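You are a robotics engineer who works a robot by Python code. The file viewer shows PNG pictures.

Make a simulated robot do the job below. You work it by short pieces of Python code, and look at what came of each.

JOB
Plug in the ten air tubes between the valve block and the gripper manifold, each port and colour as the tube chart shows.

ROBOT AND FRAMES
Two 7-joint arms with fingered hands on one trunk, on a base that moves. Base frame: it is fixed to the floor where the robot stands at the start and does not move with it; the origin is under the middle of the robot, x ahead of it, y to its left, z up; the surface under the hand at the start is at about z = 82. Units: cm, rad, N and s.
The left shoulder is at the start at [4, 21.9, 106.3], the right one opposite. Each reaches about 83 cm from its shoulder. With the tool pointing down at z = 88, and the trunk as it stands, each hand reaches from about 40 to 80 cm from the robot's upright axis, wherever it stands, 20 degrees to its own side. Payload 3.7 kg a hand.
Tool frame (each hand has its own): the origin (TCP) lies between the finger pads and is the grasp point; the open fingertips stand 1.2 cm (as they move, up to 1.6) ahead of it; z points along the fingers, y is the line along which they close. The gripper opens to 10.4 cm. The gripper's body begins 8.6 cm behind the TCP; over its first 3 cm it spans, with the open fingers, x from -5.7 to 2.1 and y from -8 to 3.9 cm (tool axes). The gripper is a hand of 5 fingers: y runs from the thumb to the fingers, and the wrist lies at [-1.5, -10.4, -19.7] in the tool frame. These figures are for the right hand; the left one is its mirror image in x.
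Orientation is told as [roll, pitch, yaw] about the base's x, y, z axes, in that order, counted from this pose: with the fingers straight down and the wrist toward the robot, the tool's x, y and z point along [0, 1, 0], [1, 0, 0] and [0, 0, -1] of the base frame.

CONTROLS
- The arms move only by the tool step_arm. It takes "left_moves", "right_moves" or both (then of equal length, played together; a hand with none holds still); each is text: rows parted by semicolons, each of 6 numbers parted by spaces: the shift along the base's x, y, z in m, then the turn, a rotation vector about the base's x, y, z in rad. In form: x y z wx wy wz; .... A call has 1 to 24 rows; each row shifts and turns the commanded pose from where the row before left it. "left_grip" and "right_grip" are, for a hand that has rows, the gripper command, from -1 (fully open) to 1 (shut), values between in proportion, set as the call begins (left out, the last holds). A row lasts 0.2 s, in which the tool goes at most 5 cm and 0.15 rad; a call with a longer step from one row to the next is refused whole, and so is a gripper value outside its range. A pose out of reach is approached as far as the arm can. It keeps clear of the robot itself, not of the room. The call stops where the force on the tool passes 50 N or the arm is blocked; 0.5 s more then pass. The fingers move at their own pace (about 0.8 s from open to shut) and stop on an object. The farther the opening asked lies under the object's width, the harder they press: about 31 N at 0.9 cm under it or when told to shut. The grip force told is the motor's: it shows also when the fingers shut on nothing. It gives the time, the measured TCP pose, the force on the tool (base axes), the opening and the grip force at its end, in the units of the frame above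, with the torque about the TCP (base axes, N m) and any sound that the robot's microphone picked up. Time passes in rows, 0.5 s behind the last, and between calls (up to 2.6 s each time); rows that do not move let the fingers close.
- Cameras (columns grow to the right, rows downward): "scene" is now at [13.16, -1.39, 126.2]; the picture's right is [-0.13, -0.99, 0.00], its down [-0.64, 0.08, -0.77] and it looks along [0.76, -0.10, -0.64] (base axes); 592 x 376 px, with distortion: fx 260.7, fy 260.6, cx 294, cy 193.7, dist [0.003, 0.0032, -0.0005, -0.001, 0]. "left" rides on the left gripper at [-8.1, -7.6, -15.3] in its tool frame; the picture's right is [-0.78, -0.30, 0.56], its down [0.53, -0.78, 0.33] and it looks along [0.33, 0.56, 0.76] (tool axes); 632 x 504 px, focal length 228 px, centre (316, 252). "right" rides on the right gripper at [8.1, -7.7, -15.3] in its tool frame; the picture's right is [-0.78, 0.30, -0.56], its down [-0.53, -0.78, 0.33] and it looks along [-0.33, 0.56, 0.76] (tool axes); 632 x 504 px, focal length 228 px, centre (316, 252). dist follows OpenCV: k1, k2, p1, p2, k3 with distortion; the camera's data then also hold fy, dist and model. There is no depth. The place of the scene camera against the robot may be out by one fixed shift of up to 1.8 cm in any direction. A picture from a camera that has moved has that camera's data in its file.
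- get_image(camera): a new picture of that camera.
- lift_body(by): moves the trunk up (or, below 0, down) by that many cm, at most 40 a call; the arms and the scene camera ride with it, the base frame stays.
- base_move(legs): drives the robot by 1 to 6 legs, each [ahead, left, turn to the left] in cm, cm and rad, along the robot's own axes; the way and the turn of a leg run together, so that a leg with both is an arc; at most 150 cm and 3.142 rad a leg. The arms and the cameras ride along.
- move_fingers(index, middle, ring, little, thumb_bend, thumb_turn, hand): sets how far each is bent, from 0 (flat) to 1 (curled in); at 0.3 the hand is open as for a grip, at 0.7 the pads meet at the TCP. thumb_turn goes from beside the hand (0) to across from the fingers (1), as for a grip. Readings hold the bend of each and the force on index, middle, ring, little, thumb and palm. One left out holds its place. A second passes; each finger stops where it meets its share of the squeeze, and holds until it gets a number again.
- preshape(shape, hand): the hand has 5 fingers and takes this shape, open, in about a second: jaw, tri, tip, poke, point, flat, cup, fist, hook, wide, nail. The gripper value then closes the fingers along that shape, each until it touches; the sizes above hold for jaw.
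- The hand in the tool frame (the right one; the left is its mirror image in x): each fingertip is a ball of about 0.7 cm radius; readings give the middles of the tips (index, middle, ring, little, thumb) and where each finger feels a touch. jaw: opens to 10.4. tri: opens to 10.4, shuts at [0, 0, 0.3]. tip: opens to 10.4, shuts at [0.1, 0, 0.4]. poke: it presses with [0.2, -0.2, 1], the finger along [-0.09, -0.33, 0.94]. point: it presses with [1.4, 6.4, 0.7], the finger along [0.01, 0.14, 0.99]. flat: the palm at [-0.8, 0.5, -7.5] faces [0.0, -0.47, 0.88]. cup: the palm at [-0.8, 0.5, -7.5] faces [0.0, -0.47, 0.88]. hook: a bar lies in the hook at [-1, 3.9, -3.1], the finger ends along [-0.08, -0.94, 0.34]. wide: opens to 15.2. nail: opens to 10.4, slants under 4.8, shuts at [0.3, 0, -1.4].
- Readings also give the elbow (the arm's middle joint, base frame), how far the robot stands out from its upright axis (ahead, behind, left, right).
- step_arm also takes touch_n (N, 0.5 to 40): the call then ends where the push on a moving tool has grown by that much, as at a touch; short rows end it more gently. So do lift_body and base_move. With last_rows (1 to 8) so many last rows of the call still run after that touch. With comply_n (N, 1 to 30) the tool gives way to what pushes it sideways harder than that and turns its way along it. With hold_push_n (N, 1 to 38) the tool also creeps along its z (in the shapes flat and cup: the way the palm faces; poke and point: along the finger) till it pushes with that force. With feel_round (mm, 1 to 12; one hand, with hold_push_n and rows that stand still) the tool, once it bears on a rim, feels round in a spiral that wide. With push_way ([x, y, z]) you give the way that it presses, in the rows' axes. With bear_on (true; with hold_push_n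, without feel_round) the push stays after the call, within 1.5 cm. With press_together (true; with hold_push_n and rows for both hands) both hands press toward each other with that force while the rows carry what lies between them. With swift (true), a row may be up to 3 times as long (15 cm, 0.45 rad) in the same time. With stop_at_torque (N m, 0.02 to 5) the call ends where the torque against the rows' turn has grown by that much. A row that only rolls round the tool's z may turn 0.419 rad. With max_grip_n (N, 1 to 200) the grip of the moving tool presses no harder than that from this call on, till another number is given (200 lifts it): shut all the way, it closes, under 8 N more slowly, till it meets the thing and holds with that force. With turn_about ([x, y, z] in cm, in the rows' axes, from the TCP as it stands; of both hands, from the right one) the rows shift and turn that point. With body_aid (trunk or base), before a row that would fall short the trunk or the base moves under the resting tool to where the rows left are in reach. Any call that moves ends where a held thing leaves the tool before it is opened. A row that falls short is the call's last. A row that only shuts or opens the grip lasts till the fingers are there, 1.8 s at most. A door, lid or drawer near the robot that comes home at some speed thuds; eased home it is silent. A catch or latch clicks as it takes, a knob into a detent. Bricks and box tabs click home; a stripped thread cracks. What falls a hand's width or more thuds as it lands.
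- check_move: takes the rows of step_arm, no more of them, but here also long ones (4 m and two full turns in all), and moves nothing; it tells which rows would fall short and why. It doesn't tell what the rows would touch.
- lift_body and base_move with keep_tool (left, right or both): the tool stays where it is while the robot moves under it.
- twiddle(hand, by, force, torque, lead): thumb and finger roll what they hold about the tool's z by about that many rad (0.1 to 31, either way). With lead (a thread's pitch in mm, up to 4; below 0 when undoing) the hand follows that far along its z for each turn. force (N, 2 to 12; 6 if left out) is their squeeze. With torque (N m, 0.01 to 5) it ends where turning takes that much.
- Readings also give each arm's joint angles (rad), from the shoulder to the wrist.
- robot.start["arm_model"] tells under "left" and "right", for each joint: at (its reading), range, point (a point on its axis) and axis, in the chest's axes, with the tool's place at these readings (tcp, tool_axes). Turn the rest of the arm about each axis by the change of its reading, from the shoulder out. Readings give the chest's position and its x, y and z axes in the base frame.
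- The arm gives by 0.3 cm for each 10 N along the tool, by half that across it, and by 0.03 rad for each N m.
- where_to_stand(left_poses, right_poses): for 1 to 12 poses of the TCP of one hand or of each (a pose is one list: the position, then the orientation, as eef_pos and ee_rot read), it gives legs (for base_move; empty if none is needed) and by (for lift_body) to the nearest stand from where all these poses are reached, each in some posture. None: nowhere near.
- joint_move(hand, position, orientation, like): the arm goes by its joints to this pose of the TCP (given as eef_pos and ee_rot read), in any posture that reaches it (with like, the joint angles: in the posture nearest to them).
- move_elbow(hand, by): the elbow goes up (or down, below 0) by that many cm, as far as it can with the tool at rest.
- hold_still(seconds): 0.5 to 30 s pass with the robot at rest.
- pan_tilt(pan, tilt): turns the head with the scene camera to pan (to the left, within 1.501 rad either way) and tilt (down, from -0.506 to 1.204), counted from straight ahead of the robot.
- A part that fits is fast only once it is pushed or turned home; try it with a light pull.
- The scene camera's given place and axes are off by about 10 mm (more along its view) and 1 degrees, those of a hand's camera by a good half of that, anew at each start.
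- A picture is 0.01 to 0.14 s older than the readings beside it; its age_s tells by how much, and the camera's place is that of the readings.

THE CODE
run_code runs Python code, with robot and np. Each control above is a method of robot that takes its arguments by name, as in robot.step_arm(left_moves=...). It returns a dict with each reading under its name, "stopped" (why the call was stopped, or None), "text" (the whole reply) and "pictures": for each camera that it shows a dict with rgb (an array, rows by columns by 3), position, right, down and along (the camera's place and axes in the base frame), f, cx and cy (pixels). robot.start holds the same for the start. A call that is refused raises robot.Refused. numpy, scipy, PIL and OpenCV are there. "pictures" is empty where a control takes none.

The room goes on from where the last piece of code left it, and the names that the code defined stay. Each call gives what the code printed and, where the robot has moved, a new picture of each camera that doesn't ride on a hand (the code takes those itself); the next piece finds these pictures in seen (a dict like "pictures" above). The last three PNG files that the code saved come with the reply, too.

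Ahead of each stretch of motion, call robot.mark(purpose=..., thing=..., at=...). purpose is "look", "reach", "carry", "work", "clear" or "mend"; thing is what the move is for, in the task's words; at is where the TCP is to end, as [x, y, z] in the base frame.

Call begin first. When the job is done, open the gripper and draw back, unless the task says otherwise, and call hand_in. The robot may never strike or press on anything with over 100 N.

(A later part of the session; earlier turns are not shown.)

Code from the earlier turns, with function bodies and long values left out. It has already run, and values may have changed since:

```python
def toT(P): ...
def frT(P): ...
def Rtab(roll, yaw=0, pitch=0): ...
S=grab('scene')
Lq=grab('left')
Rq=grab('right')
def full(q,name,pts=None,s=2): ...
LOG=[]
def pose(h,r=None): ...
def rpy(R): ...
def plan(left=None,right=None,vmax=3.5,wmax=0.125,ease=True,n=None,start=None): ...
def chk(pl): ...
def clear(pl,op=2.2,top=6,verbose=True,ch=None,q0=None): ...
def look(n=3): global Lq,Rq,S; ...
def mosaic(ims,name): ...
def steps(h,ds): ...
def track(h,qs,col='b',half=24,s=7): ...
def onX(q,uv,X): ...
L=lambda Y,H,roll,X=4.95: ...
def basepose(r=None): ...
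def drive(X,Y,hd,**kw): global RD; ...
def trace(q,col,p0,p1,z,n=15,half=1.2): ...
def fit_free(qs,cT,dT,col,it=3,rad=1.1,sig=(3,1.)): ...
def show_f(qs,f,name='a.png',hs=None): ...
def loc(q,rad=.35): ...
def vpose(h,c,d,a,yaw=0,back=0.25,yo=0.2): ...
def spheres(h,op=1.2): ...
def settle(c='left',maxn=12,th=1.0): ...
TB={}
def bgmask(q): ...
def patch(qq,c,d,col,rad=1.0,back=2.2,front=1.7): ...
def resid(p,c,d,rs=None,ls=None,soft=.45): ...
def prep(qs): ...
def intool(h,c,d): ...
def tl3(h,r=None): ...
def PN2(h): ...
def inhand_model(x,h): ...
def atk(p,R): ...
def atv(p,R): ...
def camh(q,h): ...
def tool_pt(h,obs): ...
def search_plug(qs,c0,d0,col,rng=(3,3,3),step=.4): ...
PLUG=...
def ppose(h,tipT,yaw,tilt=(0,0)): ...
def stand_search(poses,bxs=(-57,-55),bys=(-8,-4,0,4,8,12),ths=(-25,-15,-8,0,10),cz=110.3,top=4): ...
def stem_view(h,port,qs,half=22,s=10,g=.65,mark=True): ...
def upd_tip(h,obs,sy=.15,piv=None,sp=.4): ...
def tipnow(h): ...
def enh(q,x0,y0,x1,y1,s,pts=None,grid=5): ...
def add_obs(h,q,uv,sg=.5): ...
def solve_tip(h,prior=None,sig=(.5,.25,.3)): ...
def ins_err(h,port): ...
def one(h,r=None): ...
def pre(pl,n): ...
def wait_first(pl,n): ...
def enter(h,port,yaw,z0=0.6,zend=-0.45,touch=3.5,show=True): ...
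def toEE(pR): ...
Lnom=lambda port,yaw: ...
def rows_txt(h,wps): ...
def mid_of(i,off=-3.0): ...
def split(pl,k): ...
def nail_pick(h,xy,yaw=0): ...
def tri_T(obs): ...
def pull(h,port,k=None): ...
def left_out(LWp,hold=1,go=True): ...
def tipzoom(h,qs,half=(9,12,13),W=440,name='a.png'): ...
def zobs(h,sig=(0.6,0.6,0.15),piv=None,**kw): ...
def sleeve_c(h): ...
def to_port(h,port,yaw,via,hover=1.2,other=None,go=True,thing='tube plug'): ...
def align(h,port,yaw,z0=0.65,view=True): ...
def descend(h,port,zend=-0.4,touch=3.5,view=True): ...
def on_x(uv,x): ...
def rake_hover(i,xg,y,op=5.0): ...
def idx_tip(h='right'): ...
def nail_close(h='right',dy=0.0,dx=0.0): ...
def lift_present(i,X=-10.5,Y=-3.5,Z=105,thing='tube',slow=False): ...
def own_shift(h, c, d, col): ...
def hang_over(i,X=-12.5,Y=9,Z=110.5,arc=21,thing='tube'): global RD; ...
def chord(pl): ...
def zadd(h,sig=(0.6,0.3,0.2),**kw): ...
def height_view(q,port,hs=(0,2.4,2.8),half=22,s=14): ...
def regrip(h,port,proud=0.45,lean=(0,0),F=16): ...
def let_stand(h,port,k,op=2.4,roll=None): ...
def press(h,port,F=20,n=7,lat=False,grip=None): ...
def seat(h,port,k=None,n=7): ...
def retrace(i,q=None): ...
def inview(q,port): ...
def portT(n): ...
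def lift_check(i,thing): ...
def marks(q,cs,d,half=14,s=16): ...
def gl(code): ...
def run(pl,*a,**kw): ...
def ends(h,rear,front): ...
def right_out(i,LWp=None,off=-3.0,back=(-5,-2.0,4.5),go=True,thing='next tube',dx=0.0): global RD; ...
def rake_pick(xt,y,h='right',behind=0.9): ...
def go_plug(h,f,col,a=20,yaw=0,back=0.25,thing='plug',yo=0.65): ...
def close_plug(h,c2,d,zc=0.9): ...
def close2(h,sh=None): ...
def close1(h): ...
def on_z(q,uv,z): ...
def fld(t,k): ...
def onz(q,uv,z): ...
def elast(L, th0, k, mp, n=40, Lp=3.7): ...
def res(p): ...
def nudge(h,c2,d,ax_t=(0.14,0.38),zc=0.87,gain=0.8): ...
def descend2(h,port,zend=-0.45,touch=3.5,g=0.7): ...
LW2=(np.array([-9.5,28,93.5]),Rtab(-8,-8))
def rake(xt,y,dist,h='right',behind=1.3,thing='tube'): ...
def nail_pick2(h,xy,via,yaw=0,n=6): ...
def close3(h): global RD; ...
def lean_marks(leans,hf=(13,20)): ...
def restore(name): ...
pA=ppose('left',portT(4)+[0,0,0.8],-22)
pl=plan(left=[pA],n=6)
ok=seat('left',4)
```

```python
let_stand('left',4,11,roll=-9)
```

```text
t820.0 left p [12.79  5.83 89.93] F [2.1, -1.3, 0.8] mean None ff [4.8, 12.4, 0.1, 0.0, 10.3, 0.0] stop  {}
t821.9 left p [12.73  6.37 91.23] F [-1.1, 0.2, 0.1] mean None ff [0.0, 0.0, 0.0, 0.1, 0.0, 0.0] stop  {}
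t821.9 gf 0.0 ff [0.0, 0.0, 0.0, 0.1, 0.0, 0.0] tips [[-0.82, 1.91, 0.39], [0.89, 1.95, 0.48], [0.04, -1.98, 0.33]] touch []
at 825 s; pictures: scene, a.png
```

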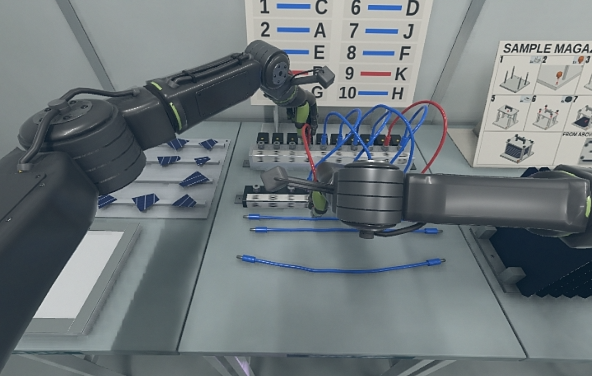

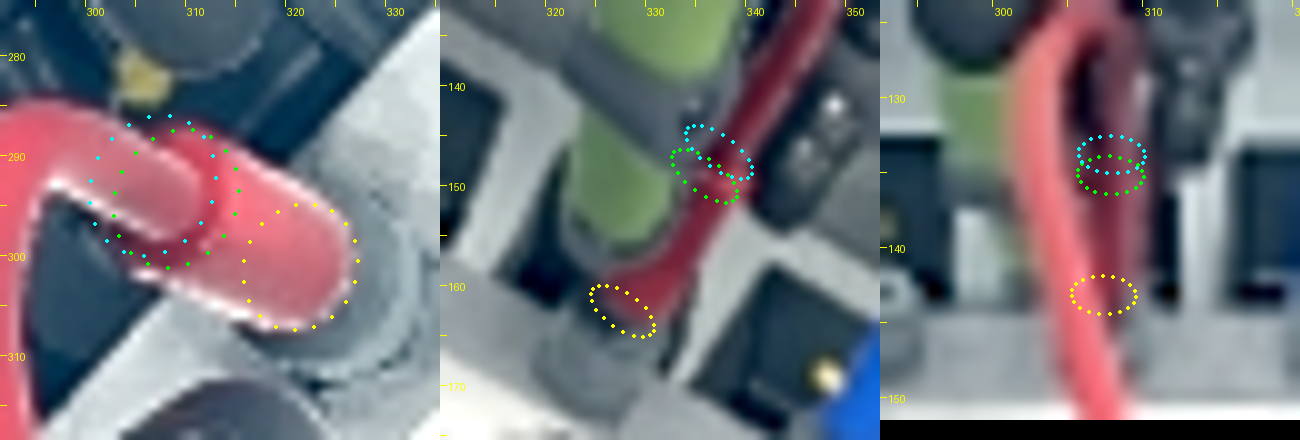

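```python
regrip('left',4,0.33,(0,0),F=14)
robot.mark(purpose='work',thing='red tube plug into valve port 4',at=list(frT(pose('left')[0]+[0,0,-0.6])))
ok=seat('left',4,k=12.5); print(ok); print(tl3('right'))
```

```text
shift [ 0.06 -0.25 -0.29]
res [ 0.06 -0.01  0.05]
t831.1 left p [12.83  6.04 90.81] F [0.2, 0.8, 0.4] mean [0.08, 0.22, 0.76] ff [7.3, 11.8, 0.1, 0.0, 14.8, 0.0] stop  {}
t831.1 gf 13.9 ff [7.3, 11.8, 0.1, 0.0, 14.8, 0.0] tips [[-0.95, 0.47, 0.43], [0.86, 0.82, 0.55], [0.01, -0.87, 0.42]] touch [[-0.48, 0.42, 0.24], [0.47, 0.54, 0.9], [-0.02, -0.39, 0.44]]
{'tip': array([0.53, 0.18, 3.08]), 'd': array([0.16, 0.  , 0.99]), 'piv': array([0.03, 0.18, 0.53])}
t832.7 left p [12.81  6.07 90.28] F [-1.9, 1.7, 19.5] mean [-0.72, 1.39, 13.43] ff [9.8, 14.5, 0.0, 0.0, 18.8, 0.1] stop  {'heard': 'snap'}
err [ 0.01  0.01 -1.2 ]
t832.7 gf 14.3 ff [9.8, 14.5, 0.0, 0.0, 18.8, 0.1] tips [[-0.92, 0.31, 0.34], [0.86, 0.82, 0.55], [0.01, -0.87, 0.42]] touch [[-0.52, 0.38, 0.03], [0.52, 0.51, 0.97], [0.0, -0.38, 0.38]]
t833.8 left p [12.75  6.11 90.52] F [1.0, 0.4, -9.9] mean [0.27, 0.72, -6.94] ff [8.2, 12.0, 0.0, 0.0, 13.1, 0.1] stop  {}
dz 1.96 rose 0.24
t833.8 gf 13.8 ff [8.2, 12.0, 0.0, 0.0, 13.1, 0.1] tips [[-0.92, 0.31, 0.34], [0.86, 0.82, 0.55], [0.01, -0.78, 0.42]] touch [[-0.48, 0.35, -0.02], [0.47, 0.67, 0.89], [-0.04, -0.32, 0.38]]
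True
t833.8 gf 7.2 ff [2.4, 5.5, 0.0, 0.0, 6.2, 0.1] tips [[0.84, 0.05, 0.28], [-0.89, 0.27, 0.26], [0.2, -1.3, 0.2]] touch [[0.57, -0.03, 0.21], [-0.39, -0.02, 0.59], [0.11, -0.68, 0.28]]
at 834 s; pictures: scene, a.png
```

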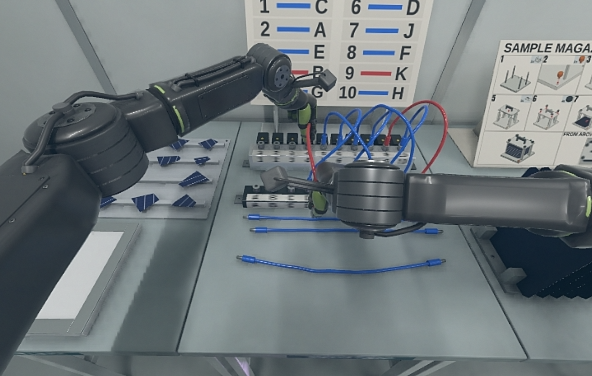

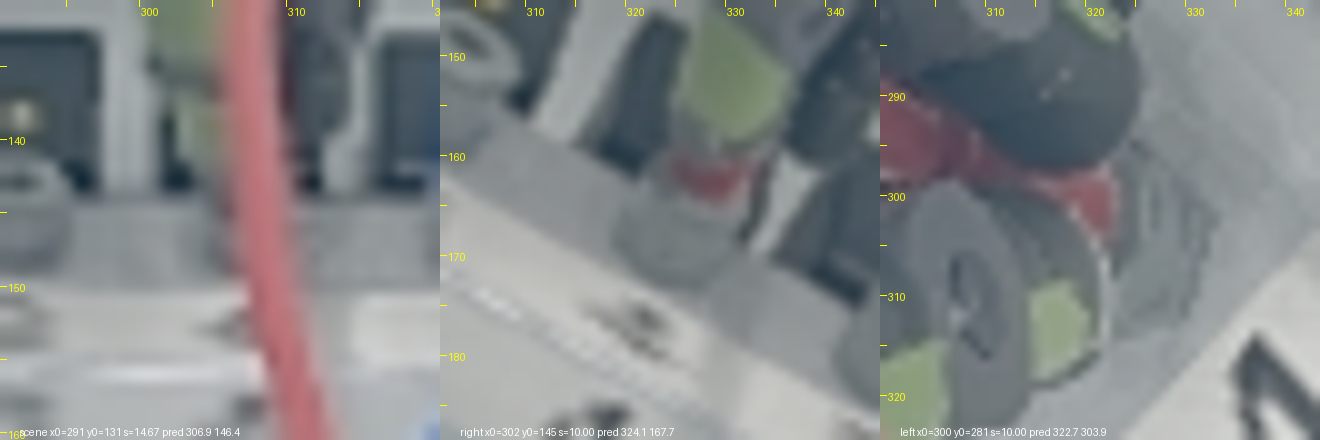

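```python
PB=portT('B')
VP=(np.array([-8,34,93.5]),Rtab(-6,-28))
pA=ppose('right',PB+[0,0,0.85],-5); pB=ppose('right',PB+[0,0,-1.8],-5)
clear({'left':[VP]*3,'right':[pA,pA,pB]},top=3)
pl=left_out(VP,go=False); o=clear(pl,op=4,verbose=False)
if o[0]['LR'][0]>3:
    r=left_out(VP)
    look(3); prep([S,Lq,Rq]); tipzoom('right',[S,Lq,Rq],half=(9,16,13)); full(Lq,'b.png',s=2); print(PLUG['right'], sleeve_c('right'))
```

```text
rows 2 [((0.4, 'ttip', 2), ('r', 'mports')), ((1.5, 'ttip', 2), ('r', 'man')), ((5.1, 'tip2', 2), ('r', 'table'))] LR (9.8, 'imcp/cam', 2) {'left': array([0.  , 0.51]), 'right': array([0.  , 0.51])}
rows 14 [((1.3, 'itip', 0), ('l', 'vports')), ((1.3, 'mdip', 0), ('l', 'sol')), ((2.4, 'mdip', 0), ('l', 'valve'))] LR (10.6, 'fa3/cam', 0) {'left': array([0.  , 0.51]), 'right': array([0.  , 0.41])}
rows 14 [((1.3, 'itip', 0), ('l', 'vports')), ((1.3, 'mdip', 0), ('l', 'sol')), ((2.4, 'mdip', 0), ('l', 'valve'))] LR (10.6, 'fa3/cam', 0) {'left': array([0.  , 0.51]), 'right': array([0.  , 0.41])}
t838.8 left p [-8.12 34.01 94.03] F [0.4, 1.0, 0.2] mean None ff [0.0, 0.0, 0.0, 0.0, 0.0, 0.0] stop  {}
t838.8 gf 6.6 ff [2.6, 5.5, 0.1, 0.1, 6.1, 0.1] tips [[0.84, 0.05, 0.28], [-0.89, 0.27, 0.26], [0.2, -1.3, 0.2]] touch [[0.69, -0.01, 0.31], [-0.39, -0.05, 0.68], [0.12, -0.63, 0.28]]
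scene x0,y0 306 209 s 24 offX 0 pred [314.8 217.7] -> picture [224. 220.]
left x0,y0 509 75 s 13 offX 432 pred [525.   91.3] -> picture [646. 218.]
right x0,y0 284 291 s 16 offX 848 pred [296.9 304.4] -> picture [1063.  223.]
{'tip': array([-0.5 , -0.42,  3.23]), 'd': array([-0.21, -0.09,  0.97]), 'piv': array([ 0.08, -0.17,  0.44])} [ 0.15 -0.08  0.42]
at 839 s; pictures: scene, a.png, b.png
```

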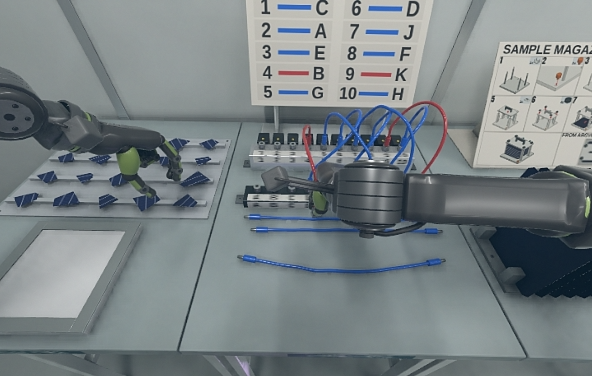

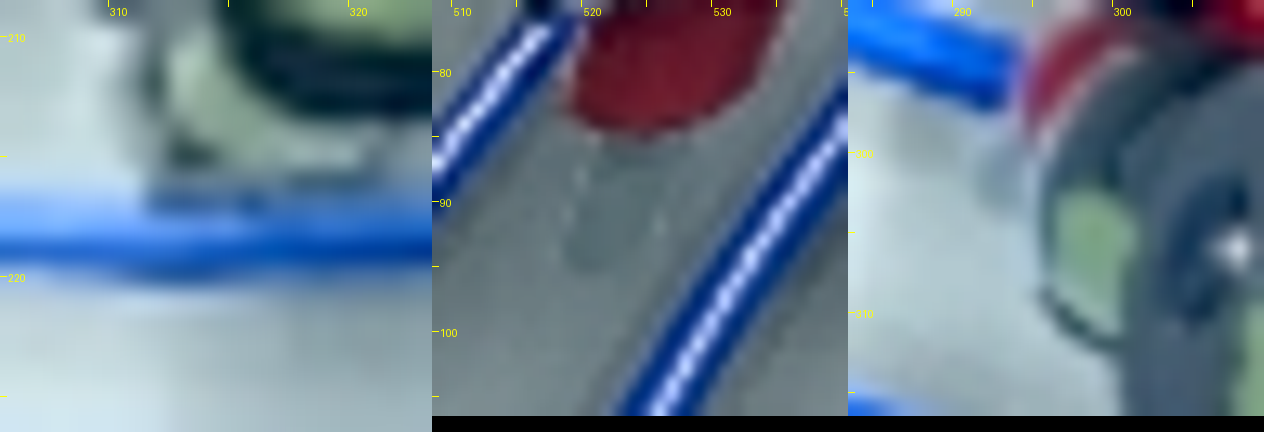

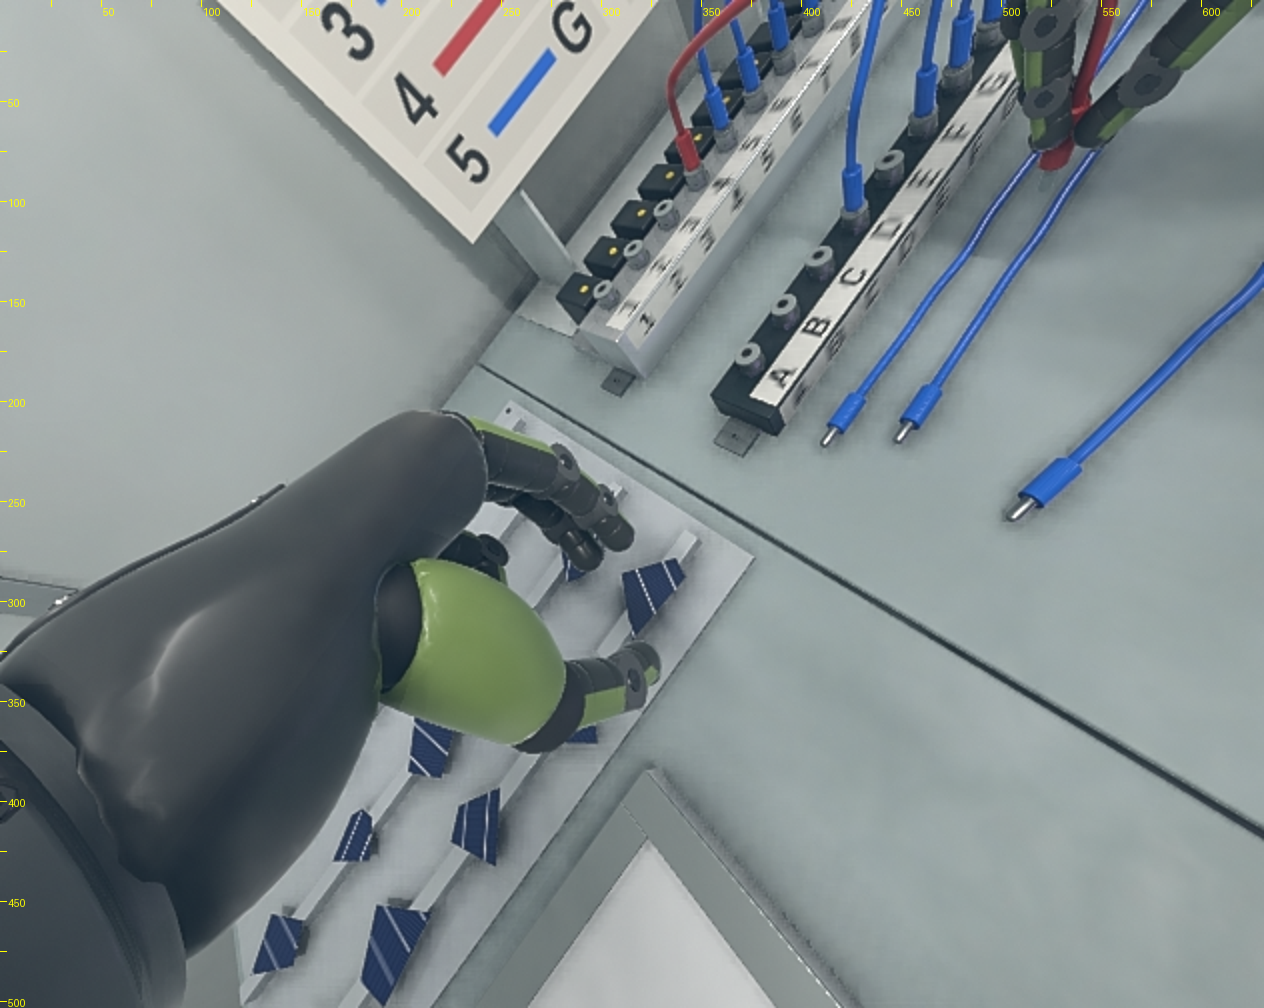

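```python
zobs('right',sig=(0.6,0.6,0.25),left=(610,228,0.5),right=(1020,175,0.45)); print(PLUG['right'])
via=[ppose('right',PB+[-7,-2.5,2.7],-14),ppose('right',PB+[-2.2,0,2.2],-21)]
pl=to_port('right','B',-22,via,hover=0.85,go=False); o=clear(pl,verbose=False); print(chord({'left':[(portT(4)+[0,0,2.4],Rtab(0))]*len(pl['right']),'right':pl['right']}))
if o[0]['LR'][0]>3: r=to_port('right','B',-22,via,hover=0.85,thing='red tube plug')
```

```text
right tip [-0.11 -0.32  3.11] sd [0.06 0.04 0.06] d [-0.1  -0.09  0.99] res [ 0.1  0.3  0.2 -0.1  0.7  0.2 -0.5] | world [-9.94  5.5  87.19]
{'tip': array([-0.11, -0.32,  3.11]), 'd': array([-0.1 , -0.09,  0.99]), 'piv': array([ 0.15, -0.08,  0.42])}
pose [-0.03 13.8  89.74] [  5.64  -5.13 -22.25]
rows 6 [((2.7, 'ttip', 6), ('r', 'mports')), ((4.0, 'ttip', 6), ('r', 'man')), ((5.9, 'elbow', 0), ('r', 'stack'))] LR (5.9, 'imcp/cam', 6) {'left': array([0.  , 0.52]), 'right': array([0.  , 0.33])}
[24. 23. 22. 21. 18. 16. 15.]
pose [-0.03 13.8  89.74] [  5.64  -5.13 -22.25]
rows 6 [((2.7, 'ttip', 6), ('r', 'mports')), ((4.0, 'ttip', 6), ('r', 'man')), ((5.9, 'elbow', 0), ('r', 'stack'))] LR (5.9, 'imcp/cam', 6) {'left': array([0.  , 0.52]), 'right': array([0.  , 0.33])}
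t841.1 right p [ 0.03 13.71 89.91] F [0.3, 0.4, 0.6] mean None ff [2.3, 5.5, 0.1, 0.0, 6.2, 0.0] stop  {}
t841.1 gf 0.0 ff [0.0, 0.0, 0.1, 0.1, 0.0, 0.0] tips [[-0.82, 2.49, 0.44], [0.92, 2.48, 0.47], [0.03, -2.54, 0.35]] touch []
t841.1 gf 7.1 ff [2.3, 5.5, 0.1, 0.0, 6.2, 0.0] tips [[0.84, 0.05, 0.28], [-0.89, 0.27, 0.26], [0.2, -1.3, 0.2]] touch [[0.56, -0.01, 0.34], [-0.4, 0.0, 0.67], [0.12, -0.8, 0.31]]
err [ 0.09 -0.08  1.02]
scene x0,y0 266 173 s 24 offX 0 pred [274.5 182.3] -> picture [216. 235.]
left x0,y0 377 133 s 18 offX 432 pred [389.1 145.2] -> picture [658. 229.]
right x0,y0 283 288 s 16 offX 864 pred [295.6 300.6] -> picture [1074.  210.]
at 841 s; pictures: scene, a.png
```

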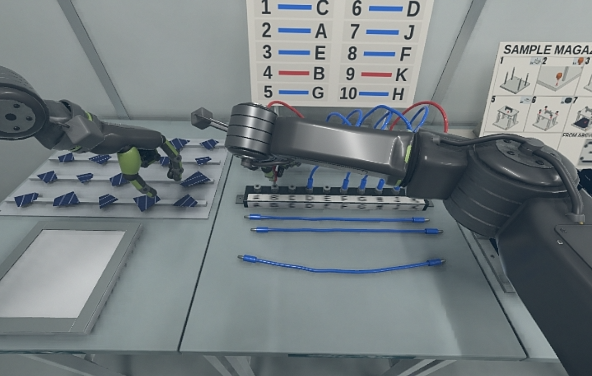

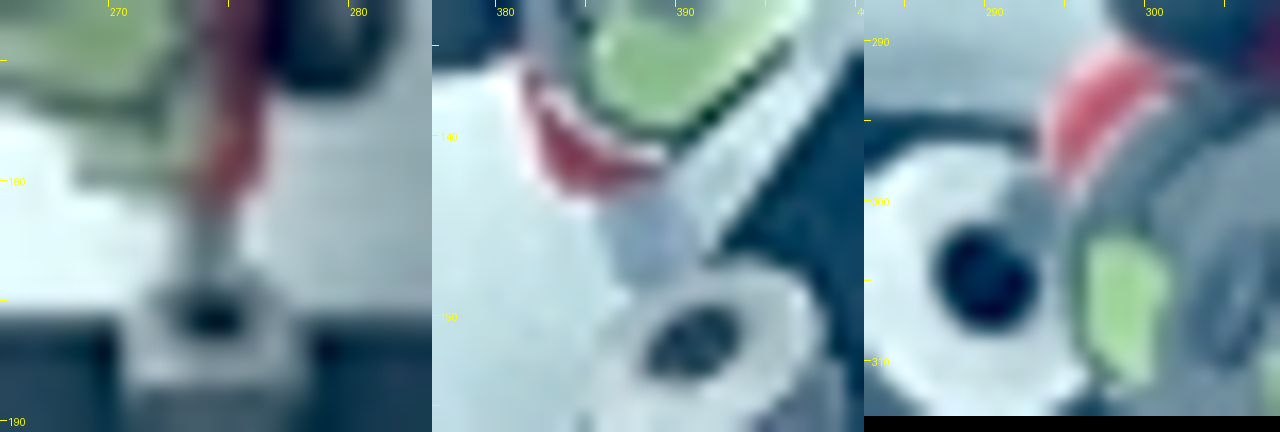

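```python
zobs('right',sig=(0.3,0.3,0.15),scene=(207,246,0.5),left=(655,248,0.4),right=(1044,215,0.4)); print(ins_err('right','B'),PLUG['right'])
robot.mark(purpose='work',thing='red tube plug into manifold port B',at=list(frT(pose('right')[0]+[0,0,-2.0])))
r=descend2('right','B')
```

```text
right tip [-0.03 -0.51  3.1 ] sd [0.05 0.06 0.09] d [-0.04 -0.09  0.99] res [-0.6 -0.1  1.1  0.1 -0.1 -0.7  0.3 -0.6 -0.1] | world [-0.05 14.06 86.79]
[-0.05  0.06  1.02] {'tip': array([-0.03, -0.51,  3.1 ]), 'd': array([-0.04, -0.09,  0.99]), 'piv': array([ 0.08, -0.26,  0.44])}
t843.0 right p [-0.06 13.69 88.69] F [-1.4, 0.9, 0.2] mean None ff [2.7, 5.6, 0.0, 0.0, 6.7, 0.0] stop stopped in row 6 (right hand): the force on the tool changed {}
err [-0.16  0.04 -0.2 ]
t843.0 gf 7.5 ff [2.7, 5.6, 0.0, 0.0, 6.7, 0.0] tips [[0.84, 0.05, 0.28], [-0.97, 0.17, 0.27], [0.2, -1.3, 0.2]] touch [[0.59, -0.02, 0.27], [-0.45, 0.05, 0.43], [0.08, -0.83, 0.32]]
sleeve rel port [-0.23 -0.14  2.56]
scene x0,y0 265 178 s 24 offX 0 pred [274.1 186.9] -> picture [230. 225.]
left x0,y0 379 140 s 16 offX 432 pred [392.  153.4] -> picture [648. 223.]
right x0,y0 279 288 s 15 offX 848 pred [293.5 302.4] -> picture [1073.  224.]
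at 843 s; pictures: scene, a.png
```

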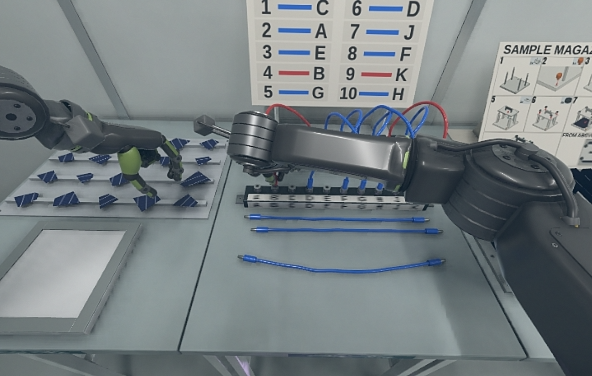

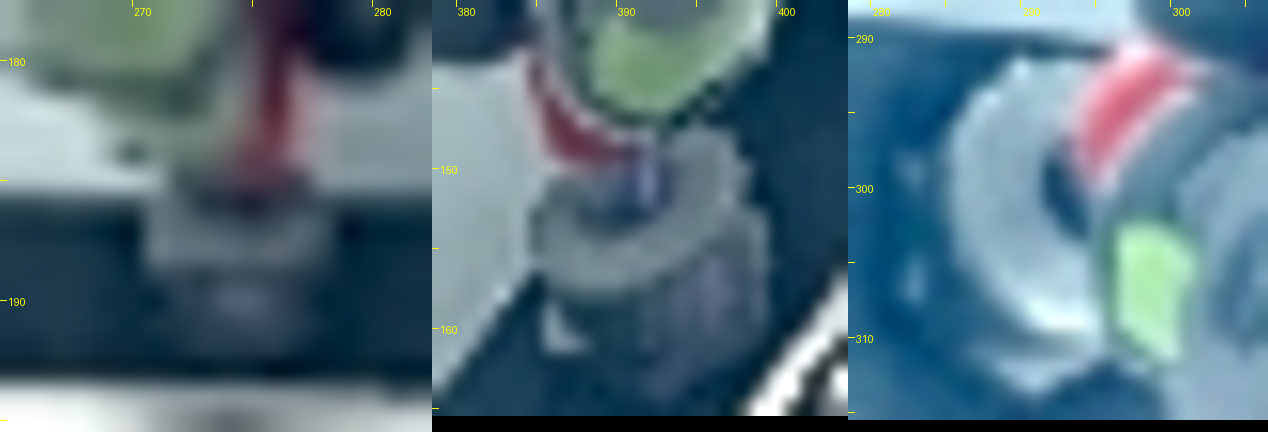

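```python
r=run(steps('right',[[0.16,0.09,-0.15]]),show=False); one('right',r)
ok=seat('right','B',k=13.5); print(ok)
```

```text
t843.5 right p [ 0.15 13.71 88.73] F [-1.9, 0.3, 2.3] mean None ff [2.9, 7.3, 0.1, 0.0, 7.4, 0.0] stop  {}
t845.4 right p [ 0.13 13.7  87.29] F [-2.1, -0.3, 12.1] mean [-2.19, -1.22, 9.87] ff [6.5, 10.3, 0.1, 0.1, 8.8, 0.0] stop  {}
err [ 0.03  0.06 -1.6 ]
t845.4 gf 13.0 ff [6.5, 10.3, 0.1, 0.1, 8.8, 0.0] tips [[0.84, -0.03, 0.24], [-0.97, 0.17, 0.27], [0.2, -1.3, 0.2]] touch [[0.6, -0.15, 0.18], [-0.5, -0.01, 0.7], [0.09, -0.86, 0.29]]
False
at 845 s; pictures: scene, a.png
```

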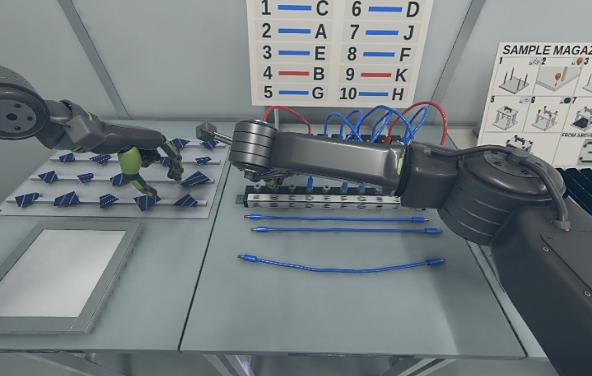

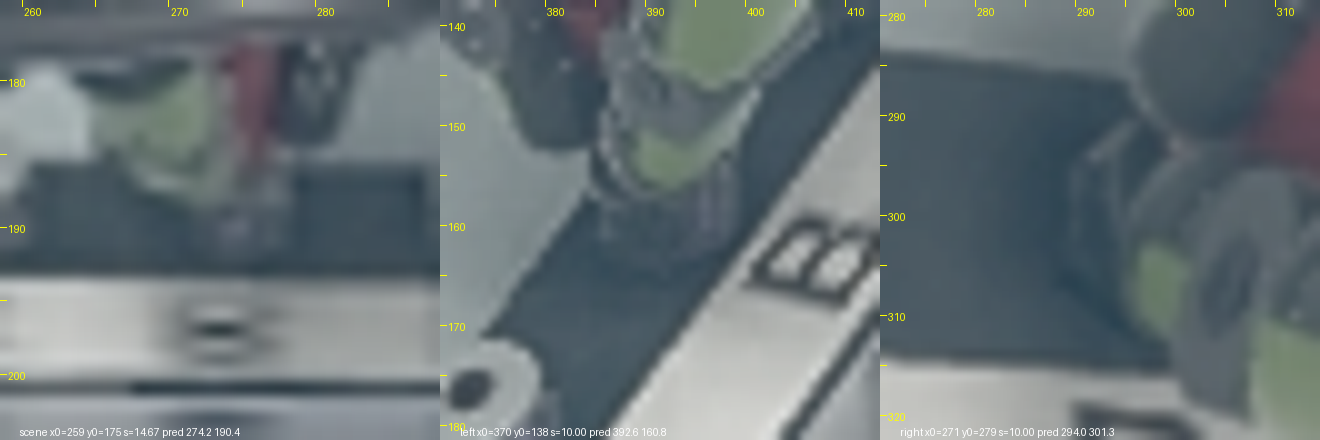

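```python
let_stand('right','B',13,roll=8)
```

```text
t846.0 right p [ 0.22 13.7  87.36] F [-1.3, -0.8, 1.3] mean None ff [5.7, 8.7, 0.1, 0.1, 6.9, 0.0] stop  {}
t848.1 right p [-0.06 14.12 88.56] F [-0.8, 0.1, -0.2] mean None ff [0.1, 0.0, 0.1, 0.1, 0.0, 0.0] stop  {}
t848.1 gf 0.0 ff [0.1, 0.0, 0.1, 0.1, 0.0, 0.0] tips [[0.86, 1.88, 0.39], [-0.91, 1.92, 0.46], [0.13, -1.98, 0.32]] touch []
at 848 s; pictures: scene, a.png
```

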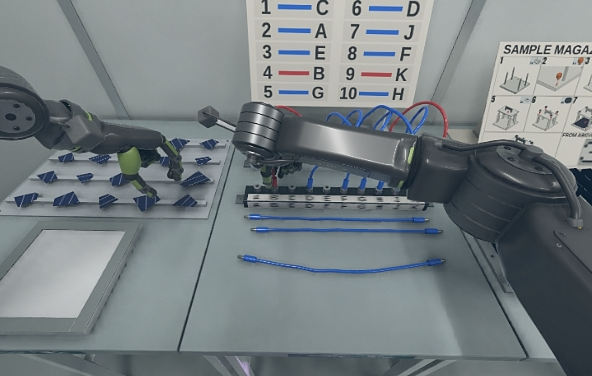

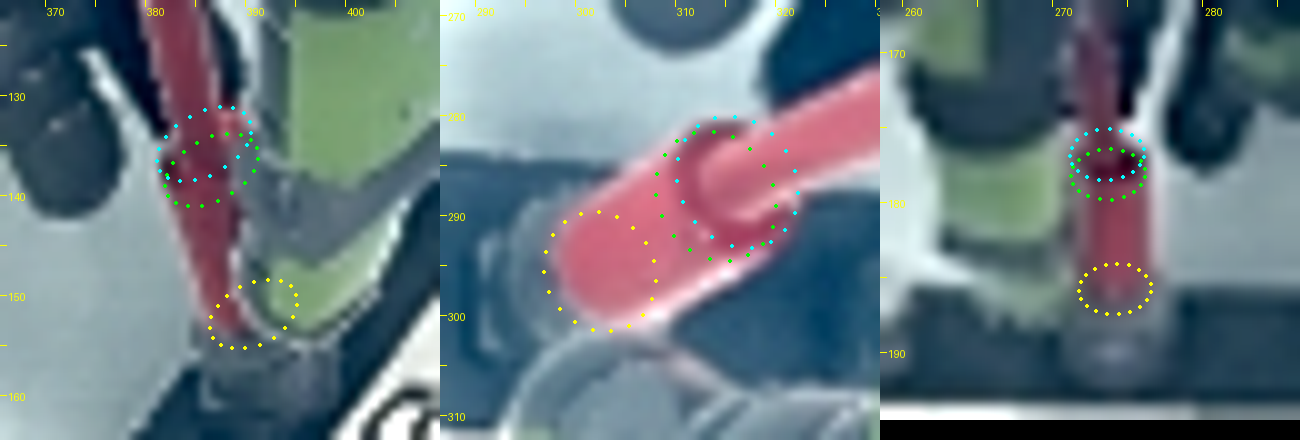

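```python
regrip('right','B',0.38,(0,0),F=14)
robot.mark(purpose='work',thing='red tube plug into manifold port B',at=list(frT(pose('right')[0]+[0,0,-0.6])))
ok=seat('right','B',k=14); print(ok)
```

```text
shift [-0.18 -0.05 -0.15]
res [ 0.27  0.02 -0.03]
t850.7 right p [-0.5  14.04 88.41] F [0.8, -0.5, 0.2] mean [0.67, -0.48, 0.18] ff [5.8, 5.5, 0.0, 0.1, 7.3, 0.0] stop  {}
t850.7 gf 10.2 ff [5.8, 5.5, 0.0, 0.1, 7.3, 0.0] tips [[0.86, 0.93, 0.4], [-0.89, 0.71, 0.24], [-0.01, -0.91, 0.17]] touch [[0.59, 0.6, 0.37], [-0.48, 0.36, 0.86], [0.11, -0.41, 0.15]]
{'tip': array([-0.3 ,  0.46,  3.25]), 'd': array([-0.14, -0.01,  0.99]), 'piv': array([0.11, 0.2 , 0.46])}
t852.6 right p [-0.48 14.05 87.2 ] F [-1.1, -3.4, 12.0] mean [-0.26, -3.85, 12.23] ff [9.9, 10.7, 0.0, 0.0, 12.1, 0.0] stop  {'heard': 'snap'}
err [ 0.03  0.01 -1.83]
t852.6 gf 14.5 ff [9.9, 10.7, 0.0, 0.0, 12.1, 0.0] tips [[0.86, 0.93, 0.4], [-1.01, 0.26, 0.05], [-0.11, -0.63, 0.15]] touch [[0.59, 0.67, 0.38], [-0.52, 0.27, 0.41], [0.04, -0.15, 0.09]]
t853.7 right p [-0.46 14.11 87.26] F [-1.8, -1.6, -0.6] mean [-1.35, -1.51, -0.06] ff [8.9, 7.5, 0.0, 0.0, 9.1, 0.0] stop  {}
dz 1.21 rose 0.06
t853.7 gf 14.2 ff [8.9, 7.5, 0.0, 0.0, 9.1, 0.0] tips [[0.97, 0.9, 0.45], [-1.01, 0.26, 0.05], [-0.11, -0.63, 0.15]] touch [[0.65, 0.65, 0.4], [-0.49, 0.25, 0.29], [-0.01, -0.15, 0.07]]
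True
at 854 s; pictures: scene, a.png
```

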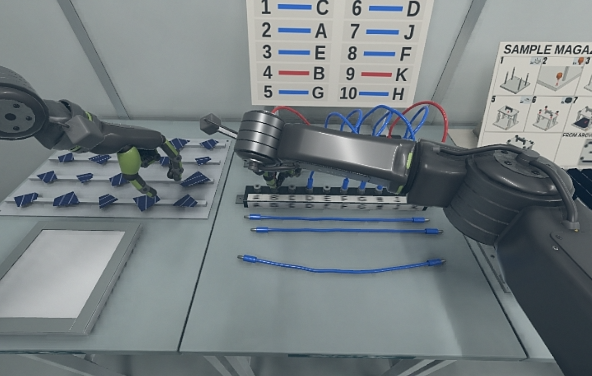

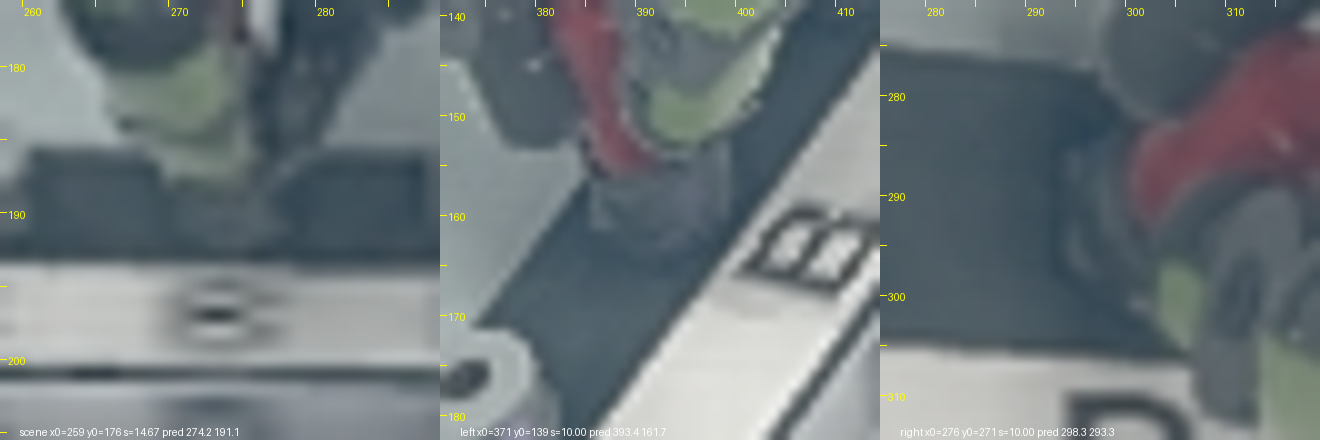

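```python
r=run(steps('right',[[0,0,0.17]]*3+[[0,0,0]]*2),show=False); one('right',r)
look(3); prep([S,Lq,Rq])
T=trace(S,'b',[-17.8,15],[-17.8,-15],82.33,n=21,half=2.3); TB[4]['T']=T; print(T.T)
print(mid_of(4,-3))
pl=right_out(4,LWp=LW2,off=-3,back=(-5,-1.5,4.5),go=False)
```

```text
t855.0 right p [-0.41 14.08 88.06] F [-2.1, -1.0, -0.6] mean [-2.47, -0.45, -1.49] ff [11.7, 11.3, 0.1, 0.1, 9.9, 0.0] stop  {}
[[-17.26 -17.55 -17.8  -18.07 -18.23 -18.5  -18.85 -18.97 -18.91 -18.92 -19.02 -19.02 -19.04 -18.94 -18.84 -18.61 -18.36 -18.13 -17.89 -17.61 -17.34]
 [ 15.    13.5   12.    10.5    9.     7.5    6.     4.5    3.     1.5    0.    -1.5   -3.    -4.5   -6.    -7.5   -9.   -10.5  -12.   -13.5  -15.  ]]
[-19.04  -2.99]
rows 11 [((1.1, 'mdip', 0), ('r', 'mports')), ((2.3, 'mdip', 0), ('r', 'man')), ((2.4, 'mdip', 11), ('r', 'table')), ((5.0, 'cam/cam', 4), 'LR')] LR (5.0, 'cam/cam', 4) {'left': array([0.  , 0.31]), 'right': array([0.  , 0.13])}
at 855 s; pictures: scene
```

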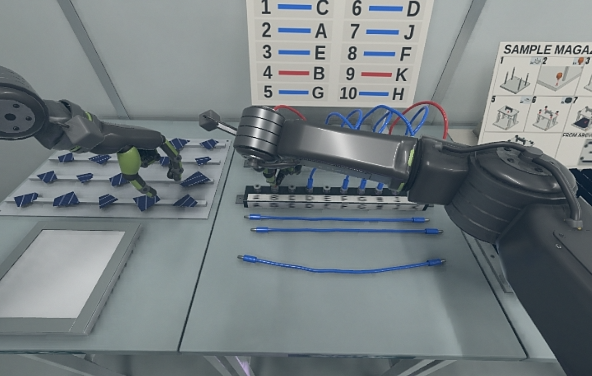

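```python
print(LOG[-1][:1500]); print(tl3('right'))
mosaic([height_view(Lq,'B',hs=(0,0.8,2.4),s=12),height_view(Rq,'B',hs=(0,0.8,2.4),s=10),height_view(S,'B',hs=(0,0.8,2.4),half=14,s=15)],'a.png')
```

```text
time_s: 855.0
left_eef_pos: [56.33, 39.42, 93.99]
left_ee_rot: [-0.108, -0.003, -0.352]
left_contact_force: [-0.2, -0.2, 0.6]
left_mean force: [-0.07, 0.11, -0.27]
left_torque: [0.01, 0.0, 0.0]
left_opening: 3.71
left_grip_force: 0.2
left_shape: tri
left_bend: [0.56, 0.56, 0.95, 0.96, 0.55, 1.0]
left_finger forces: [0.0, 0.0, 0.0, 0.0, 0.0, 0.0]
left_fingertips: [[-0.82, 2.49, 0.44], [0.92, 2.48, 0.47], [2.47, -0.69, -5.48], [3.62, -0.83, -6.17], [0.03, -2.54, 0.35]]
left_joint angles: [1.571, 1.335, -1.461, 1.998, 1.525, -1.019, 0.323]
left_elbow: [22.77, 61.37, 110.62]
right_eef_pos: [66.55, 20.82, 88.06]
right_ee_rot: [0.137, -0.002, -0.251]
right_contact_force: [-2.1, -1.0, -0.6]
right_mean force: [-2.47, -0.45, -1.49]
right_torque: [-0.05, 0.07, -0.01]
right_opening: 0.11
right_grip_force: 14.4
right_shape: tri
right_bend: [0.67, 0.72, 1.0, 1.0, 0.69, 1.0]
right_finger forces: [11.7, 11.3, 0.1, 0.1, 9.9, 0.0]
right_fingertips: [[0.97, 0.9, 0.45], [-1.01, 0.0, 0.07], [-2.45, -0.41, -6.63], [-3.69, -0.54, -7.01], [-0.11, -0.63, 0.15]]
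right_touch: [[0.59, 0.74, 0.41], [-0.5, 0.26, 0.37], -, -, [-0.11, -0.08, 0.18]]
right_joint angles: [1.485, -0.009, -1.555, 1.349, -2.316, 1.51, -1.415]
right_elbow: [48.39, -9.47, 107.85]
right joints allow a turn about the tool's z of: [0.873, -1.222]
trunk travel left (down, up): [-34.1, 13.0]
robot x, y, heading: [11.68, 8.43, 0.053]
stands out: [59.4, 37.8, 59.3, 27.1]
chest position: [12.1, 8.68, 110.35]
chest axes: [[0.9988, 0.049, -
t855.0 gf 14.4 ff [11.7, 11.3, 0.1, 0.1, 9.9, 0.0] tips [[0.97, 0.9, 0.45], [-1.01, 0.0, 0.07], [-0.11, -0.63, 0.15]] touch [[0.59, 0.74, 0.41], [-0.5, 0.26, 0.37], [-0.11, -0.08, 0.18]]
at 855 s; pictures: a.png
```

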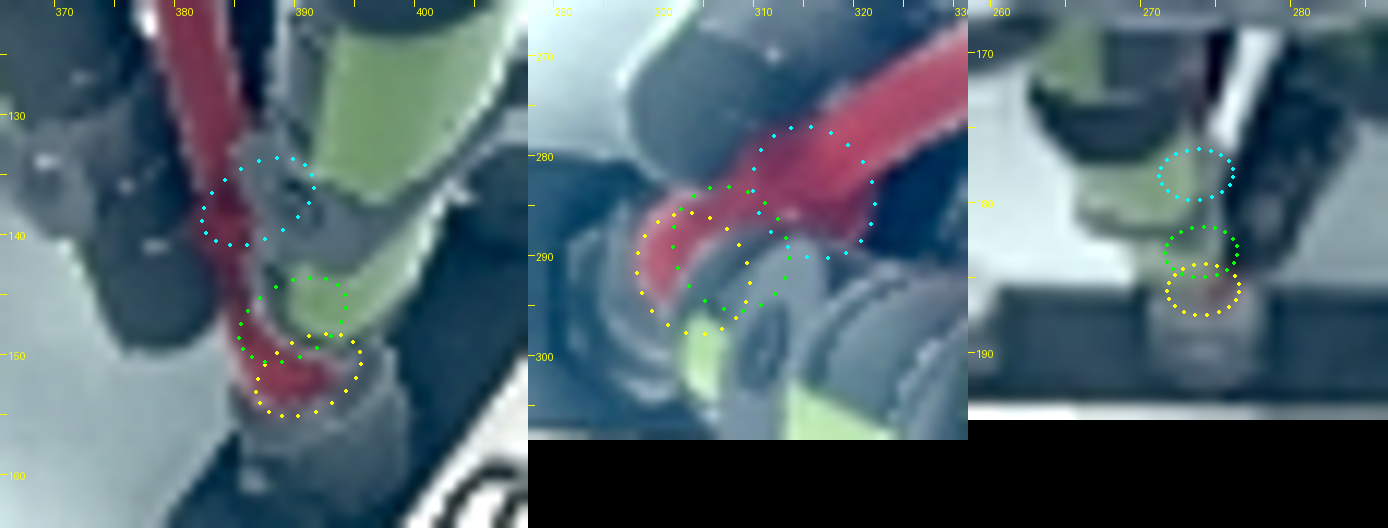

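```python
r=run(steps('right',[[0,0,0.15]]*2+[[0,0,0]]*2),show=False); one('right',r); print(tl3('right'))
look(3); prep([S,Lq,Rq])
mosaic([height_view(Lq,'B',hs=(0,0.4,2.4),s=12),height_view(Rq,'B',hs=(0,0.4,2.4),s=10),height_view(S,'B',hs=(0,0.4,2.4),half=14,s=15)],'a.png')
```

```text
t855.8 right p [-0.46 13.96 88.29] F [-1.8, -0.3, -3.6] mean [-2.09, -0.48, -3.77] ff [10.8, 10.4, 0.1, 0.0, 9.2, 0.0] stop  {}
t855.8 gf 13.7 ff [10.8, 10.4, 0.1, 0.0, 9.2, 0.0] tips [[0.97, 0.9, 0.45], [-0.94, 0.11, 0.2], [-0.11, -0.63, 0.15]] touch [[0.64, 0.69, 0.32], [-0.48, 0.3, 0.39], [-0.1, -0.13, 0.18]]
at 856 s; pictures: scene, a.png
```

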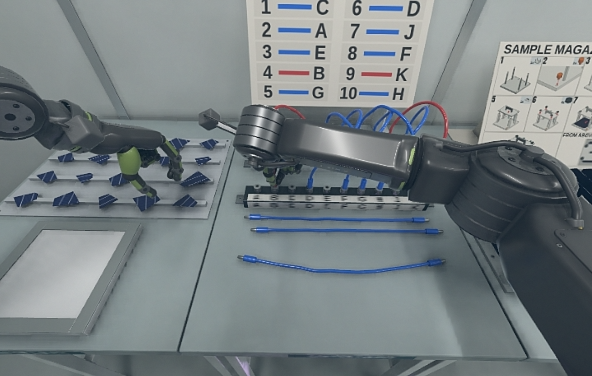

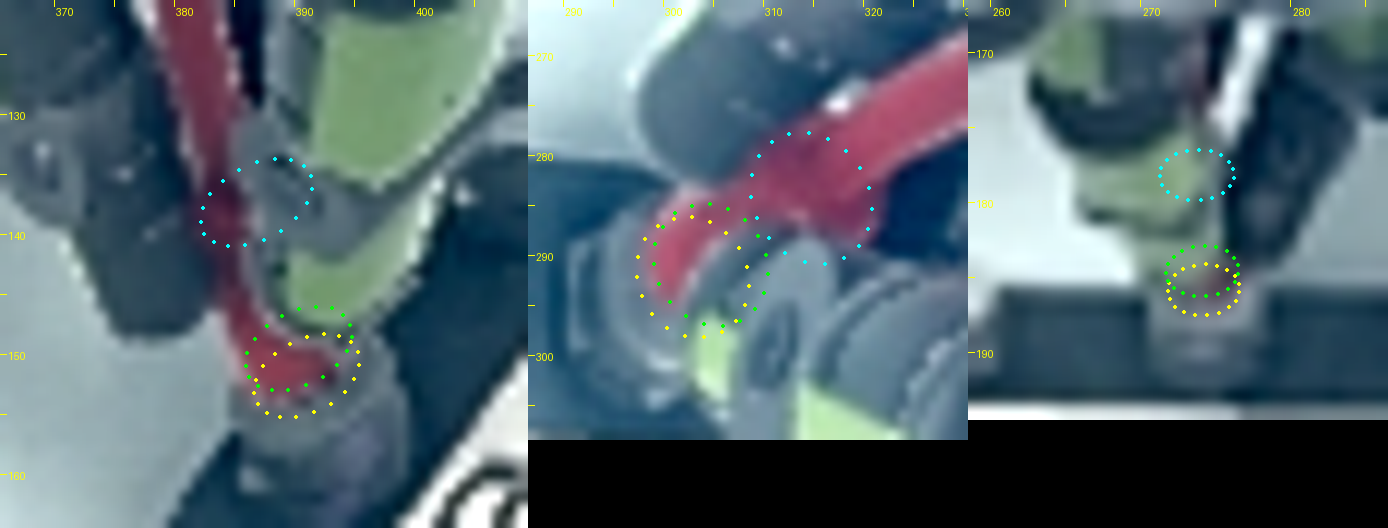

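```python
r=run(steps('right',[[0,0,0.2]]*2+[[0,0,0]]*2),show=False); one('right',r); print(tl3('right'))
look(3); prep([S,Lq,Rq])
mosaic([height_view(Lq,'B',hs=(0,0.4,0.8),s=12),height_view(Rq,'B',hs=(0,0.4,0.8),s=10),height_view(S,'B',hs=(0,0.4,0.8),half=14,s=15)],'a.png')
```

```text
t857.1 right p [-0.31 14.07 89.02] F [0.0, 0.5, 2.3] mean [-0.07, 0.44, 1.59] ff [9.2, 6.4, 0.0, 0.0, 8.3, 0.1] stop  {'heard': 'pop'}
t857.1 gf 11.7 ff [9.2, 6.4, 0.0, 0.0, 8.3, 0.1] tips [[0.97, 0.9, 0.45], [-0.94, 0.11, 0.2], [-0.08, -0.61, 0.28]] touch [[0.57, 0.54, 0.52], [-0.5, 0.19, 0.25], [-0.08, -0.07, 0.19]]
at 857 s; pictures: scene, a.png
```

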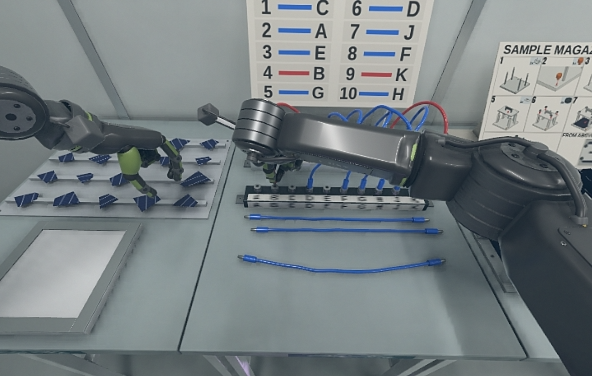

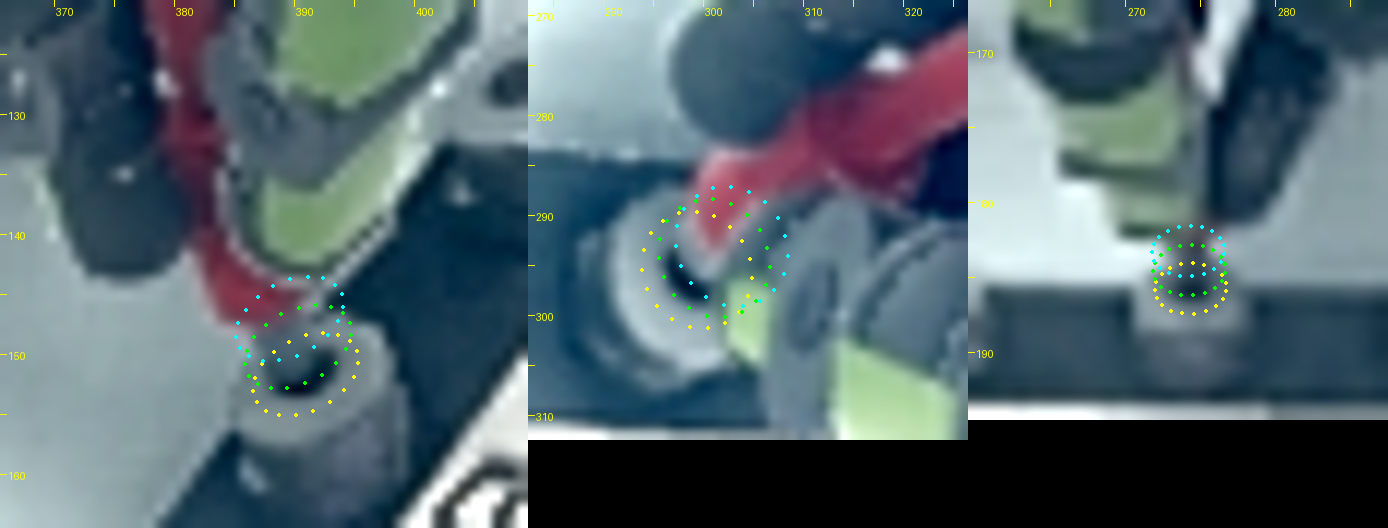

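```python
robot.mark(purpose='work',thing='red tube plug, freed by the pull, into manifold port B again',at=list(frT(PB+[0,0,2.0])))
r=run(steps('right',[[0,0,0.45]]*2),show=False); one('right',r); print(tl3('right'))
p,R=pose('right'); PLUG['right']['tip']=np.array([-0.35,0.45,3.1])
look(3); prep([S,Lq,Rq]); tipzoom('right',[S,Lq,Rq])
# review of the pulls on the earlier plugs
for j,t in enumerate(LOG):
    if 'snap' in t:
        for h in ('left','right'):
            z=toT(eval(fld(t,h+'_eef_pos')))
            if float(fld(t,h+'_grip_force'))>1 and ((h=='left' and z[0]>10) or (h=='right' and abs(z[0])<2 and z[2]<90)):
                s='%d %s Y%.0f z%.2f F%s'%(j,h[0],z[1],z[2],fld(t,h+'_contact_force'))
                for k in range(j+1,min(j+4,len(LOG))):
                    u=LOG[k]; z2=toT(eval(fld(u,h+'_eef_pos')))
                    if np.linalg.norm(z2-z)<2 and float(fld(u,h+'_grip_force'))>1 and 'snap' not in u: s+=' | dz%.2f F%s m%s'%(z2[2]-z[2],eval(fld(u,h+'_contact_force'))[2],(eval(fld(u,h+'_mean force'))[2] if fld(u,h+'_mean force') else None))
                print(s)
```

```text
t858.0 right p [-0.41 14.06 89.79] F [0.5, 0.7, -0.3] mean None ff [7.4, 5.8, 0.0, 0.1, 8.4, 0.1] stop  {}
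t858.0 gf 9.6 ff [7.4, 5.8, 0.0, 0.1, 8.4, 0.1] tips [[1.08, 0.8, 0.53], [-0.94, 0.11, 0.2], [-0.08, -0.61, 0.28]] touch [[0.72, 0.58, 0.55], [-0.48, 0.23, 0.18], [-0.01, -0.11, 0.16]]
scene x0,y0 265 174 s 24 offX 0 pred [274.3 182.8] -> picture [236. 223.]
left x0,y0 377 134 s 18 offX 432 pred [389.2 146.4] -> picture [661. 232.]
right x0,y0 288 282 s 16 offX 864 pred [300.9 294.6] -> picture [1078.  210.]
73 l Y-18 z89.65 F[-0.2, -0.4, 16.1] | dz0.24 F5.1 m4.93 | dz0.26 F-3.4 m-3.76
80 r Y-10 z87.79 F[-3.7, 2.1, 9.1] | dz0.24 F-7.1 m-6.55
102 l Y-10 z90.38 F[-0.5, 2.7, 9.0] | dz0.19 F-0.7 m-0.84 | dz0.23 F-6.6 m-7.15
110 r Y-2 z87.93 F[-2.8, -2.0, 17.8] | dz0.19 F-7.2 m-5.93
143 l Y-14 z90.35 F[0.2, 2.5, 19.1] | dz0.23 F-3.5 m-1.42
153 r Y-18 z87.67 F[-1.4, -3.6, 15.9] | dz0.27 F-1.6 m-0.91 | dz0.52 F-3.3 m-3.2
177 l Y-6 z90.11 F[0.8, 2.1, 16.3] | dz0.54 F-9.2 m-8.71
182 r Y-14 z87.81 F[-4.3, -0.4, 11.5] | dz0.10 F-6.8 m-6.24
214 l Y-2 z89.75 F[0.2, 2.1, 13.0] | dz0.40 F-8.0 m-7.31
219 r Y6 z87.69 F[-2.4, 1.0, 16.3] | dz0.24 F-10.5 m-8.57
247 l Y2 z90.14 F[-2.2, 1.6, 16.4] | dz0.58 F-11.2 m-9.39
252 r Y-6 z87.59 F[-2.5, 0.0, 11.4] | dz0.12 F-3.7 m-2.37 | dz0.34 F-7.4 m-7.27
290 l Y6 z90.28 F[-1.9, 1.7, 19.5] | dz0.24 F-9.9 m-6.94
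301 r Y14 z87.20 F[-1.1, -3.4, 12.0] | dz0.06 F-0.6 m-0.06 | dz0.86 F-0.6 m-1.49 | dz1.09 F-3.6 m-3.77
at 858 s; pictures: scene, a.png
```

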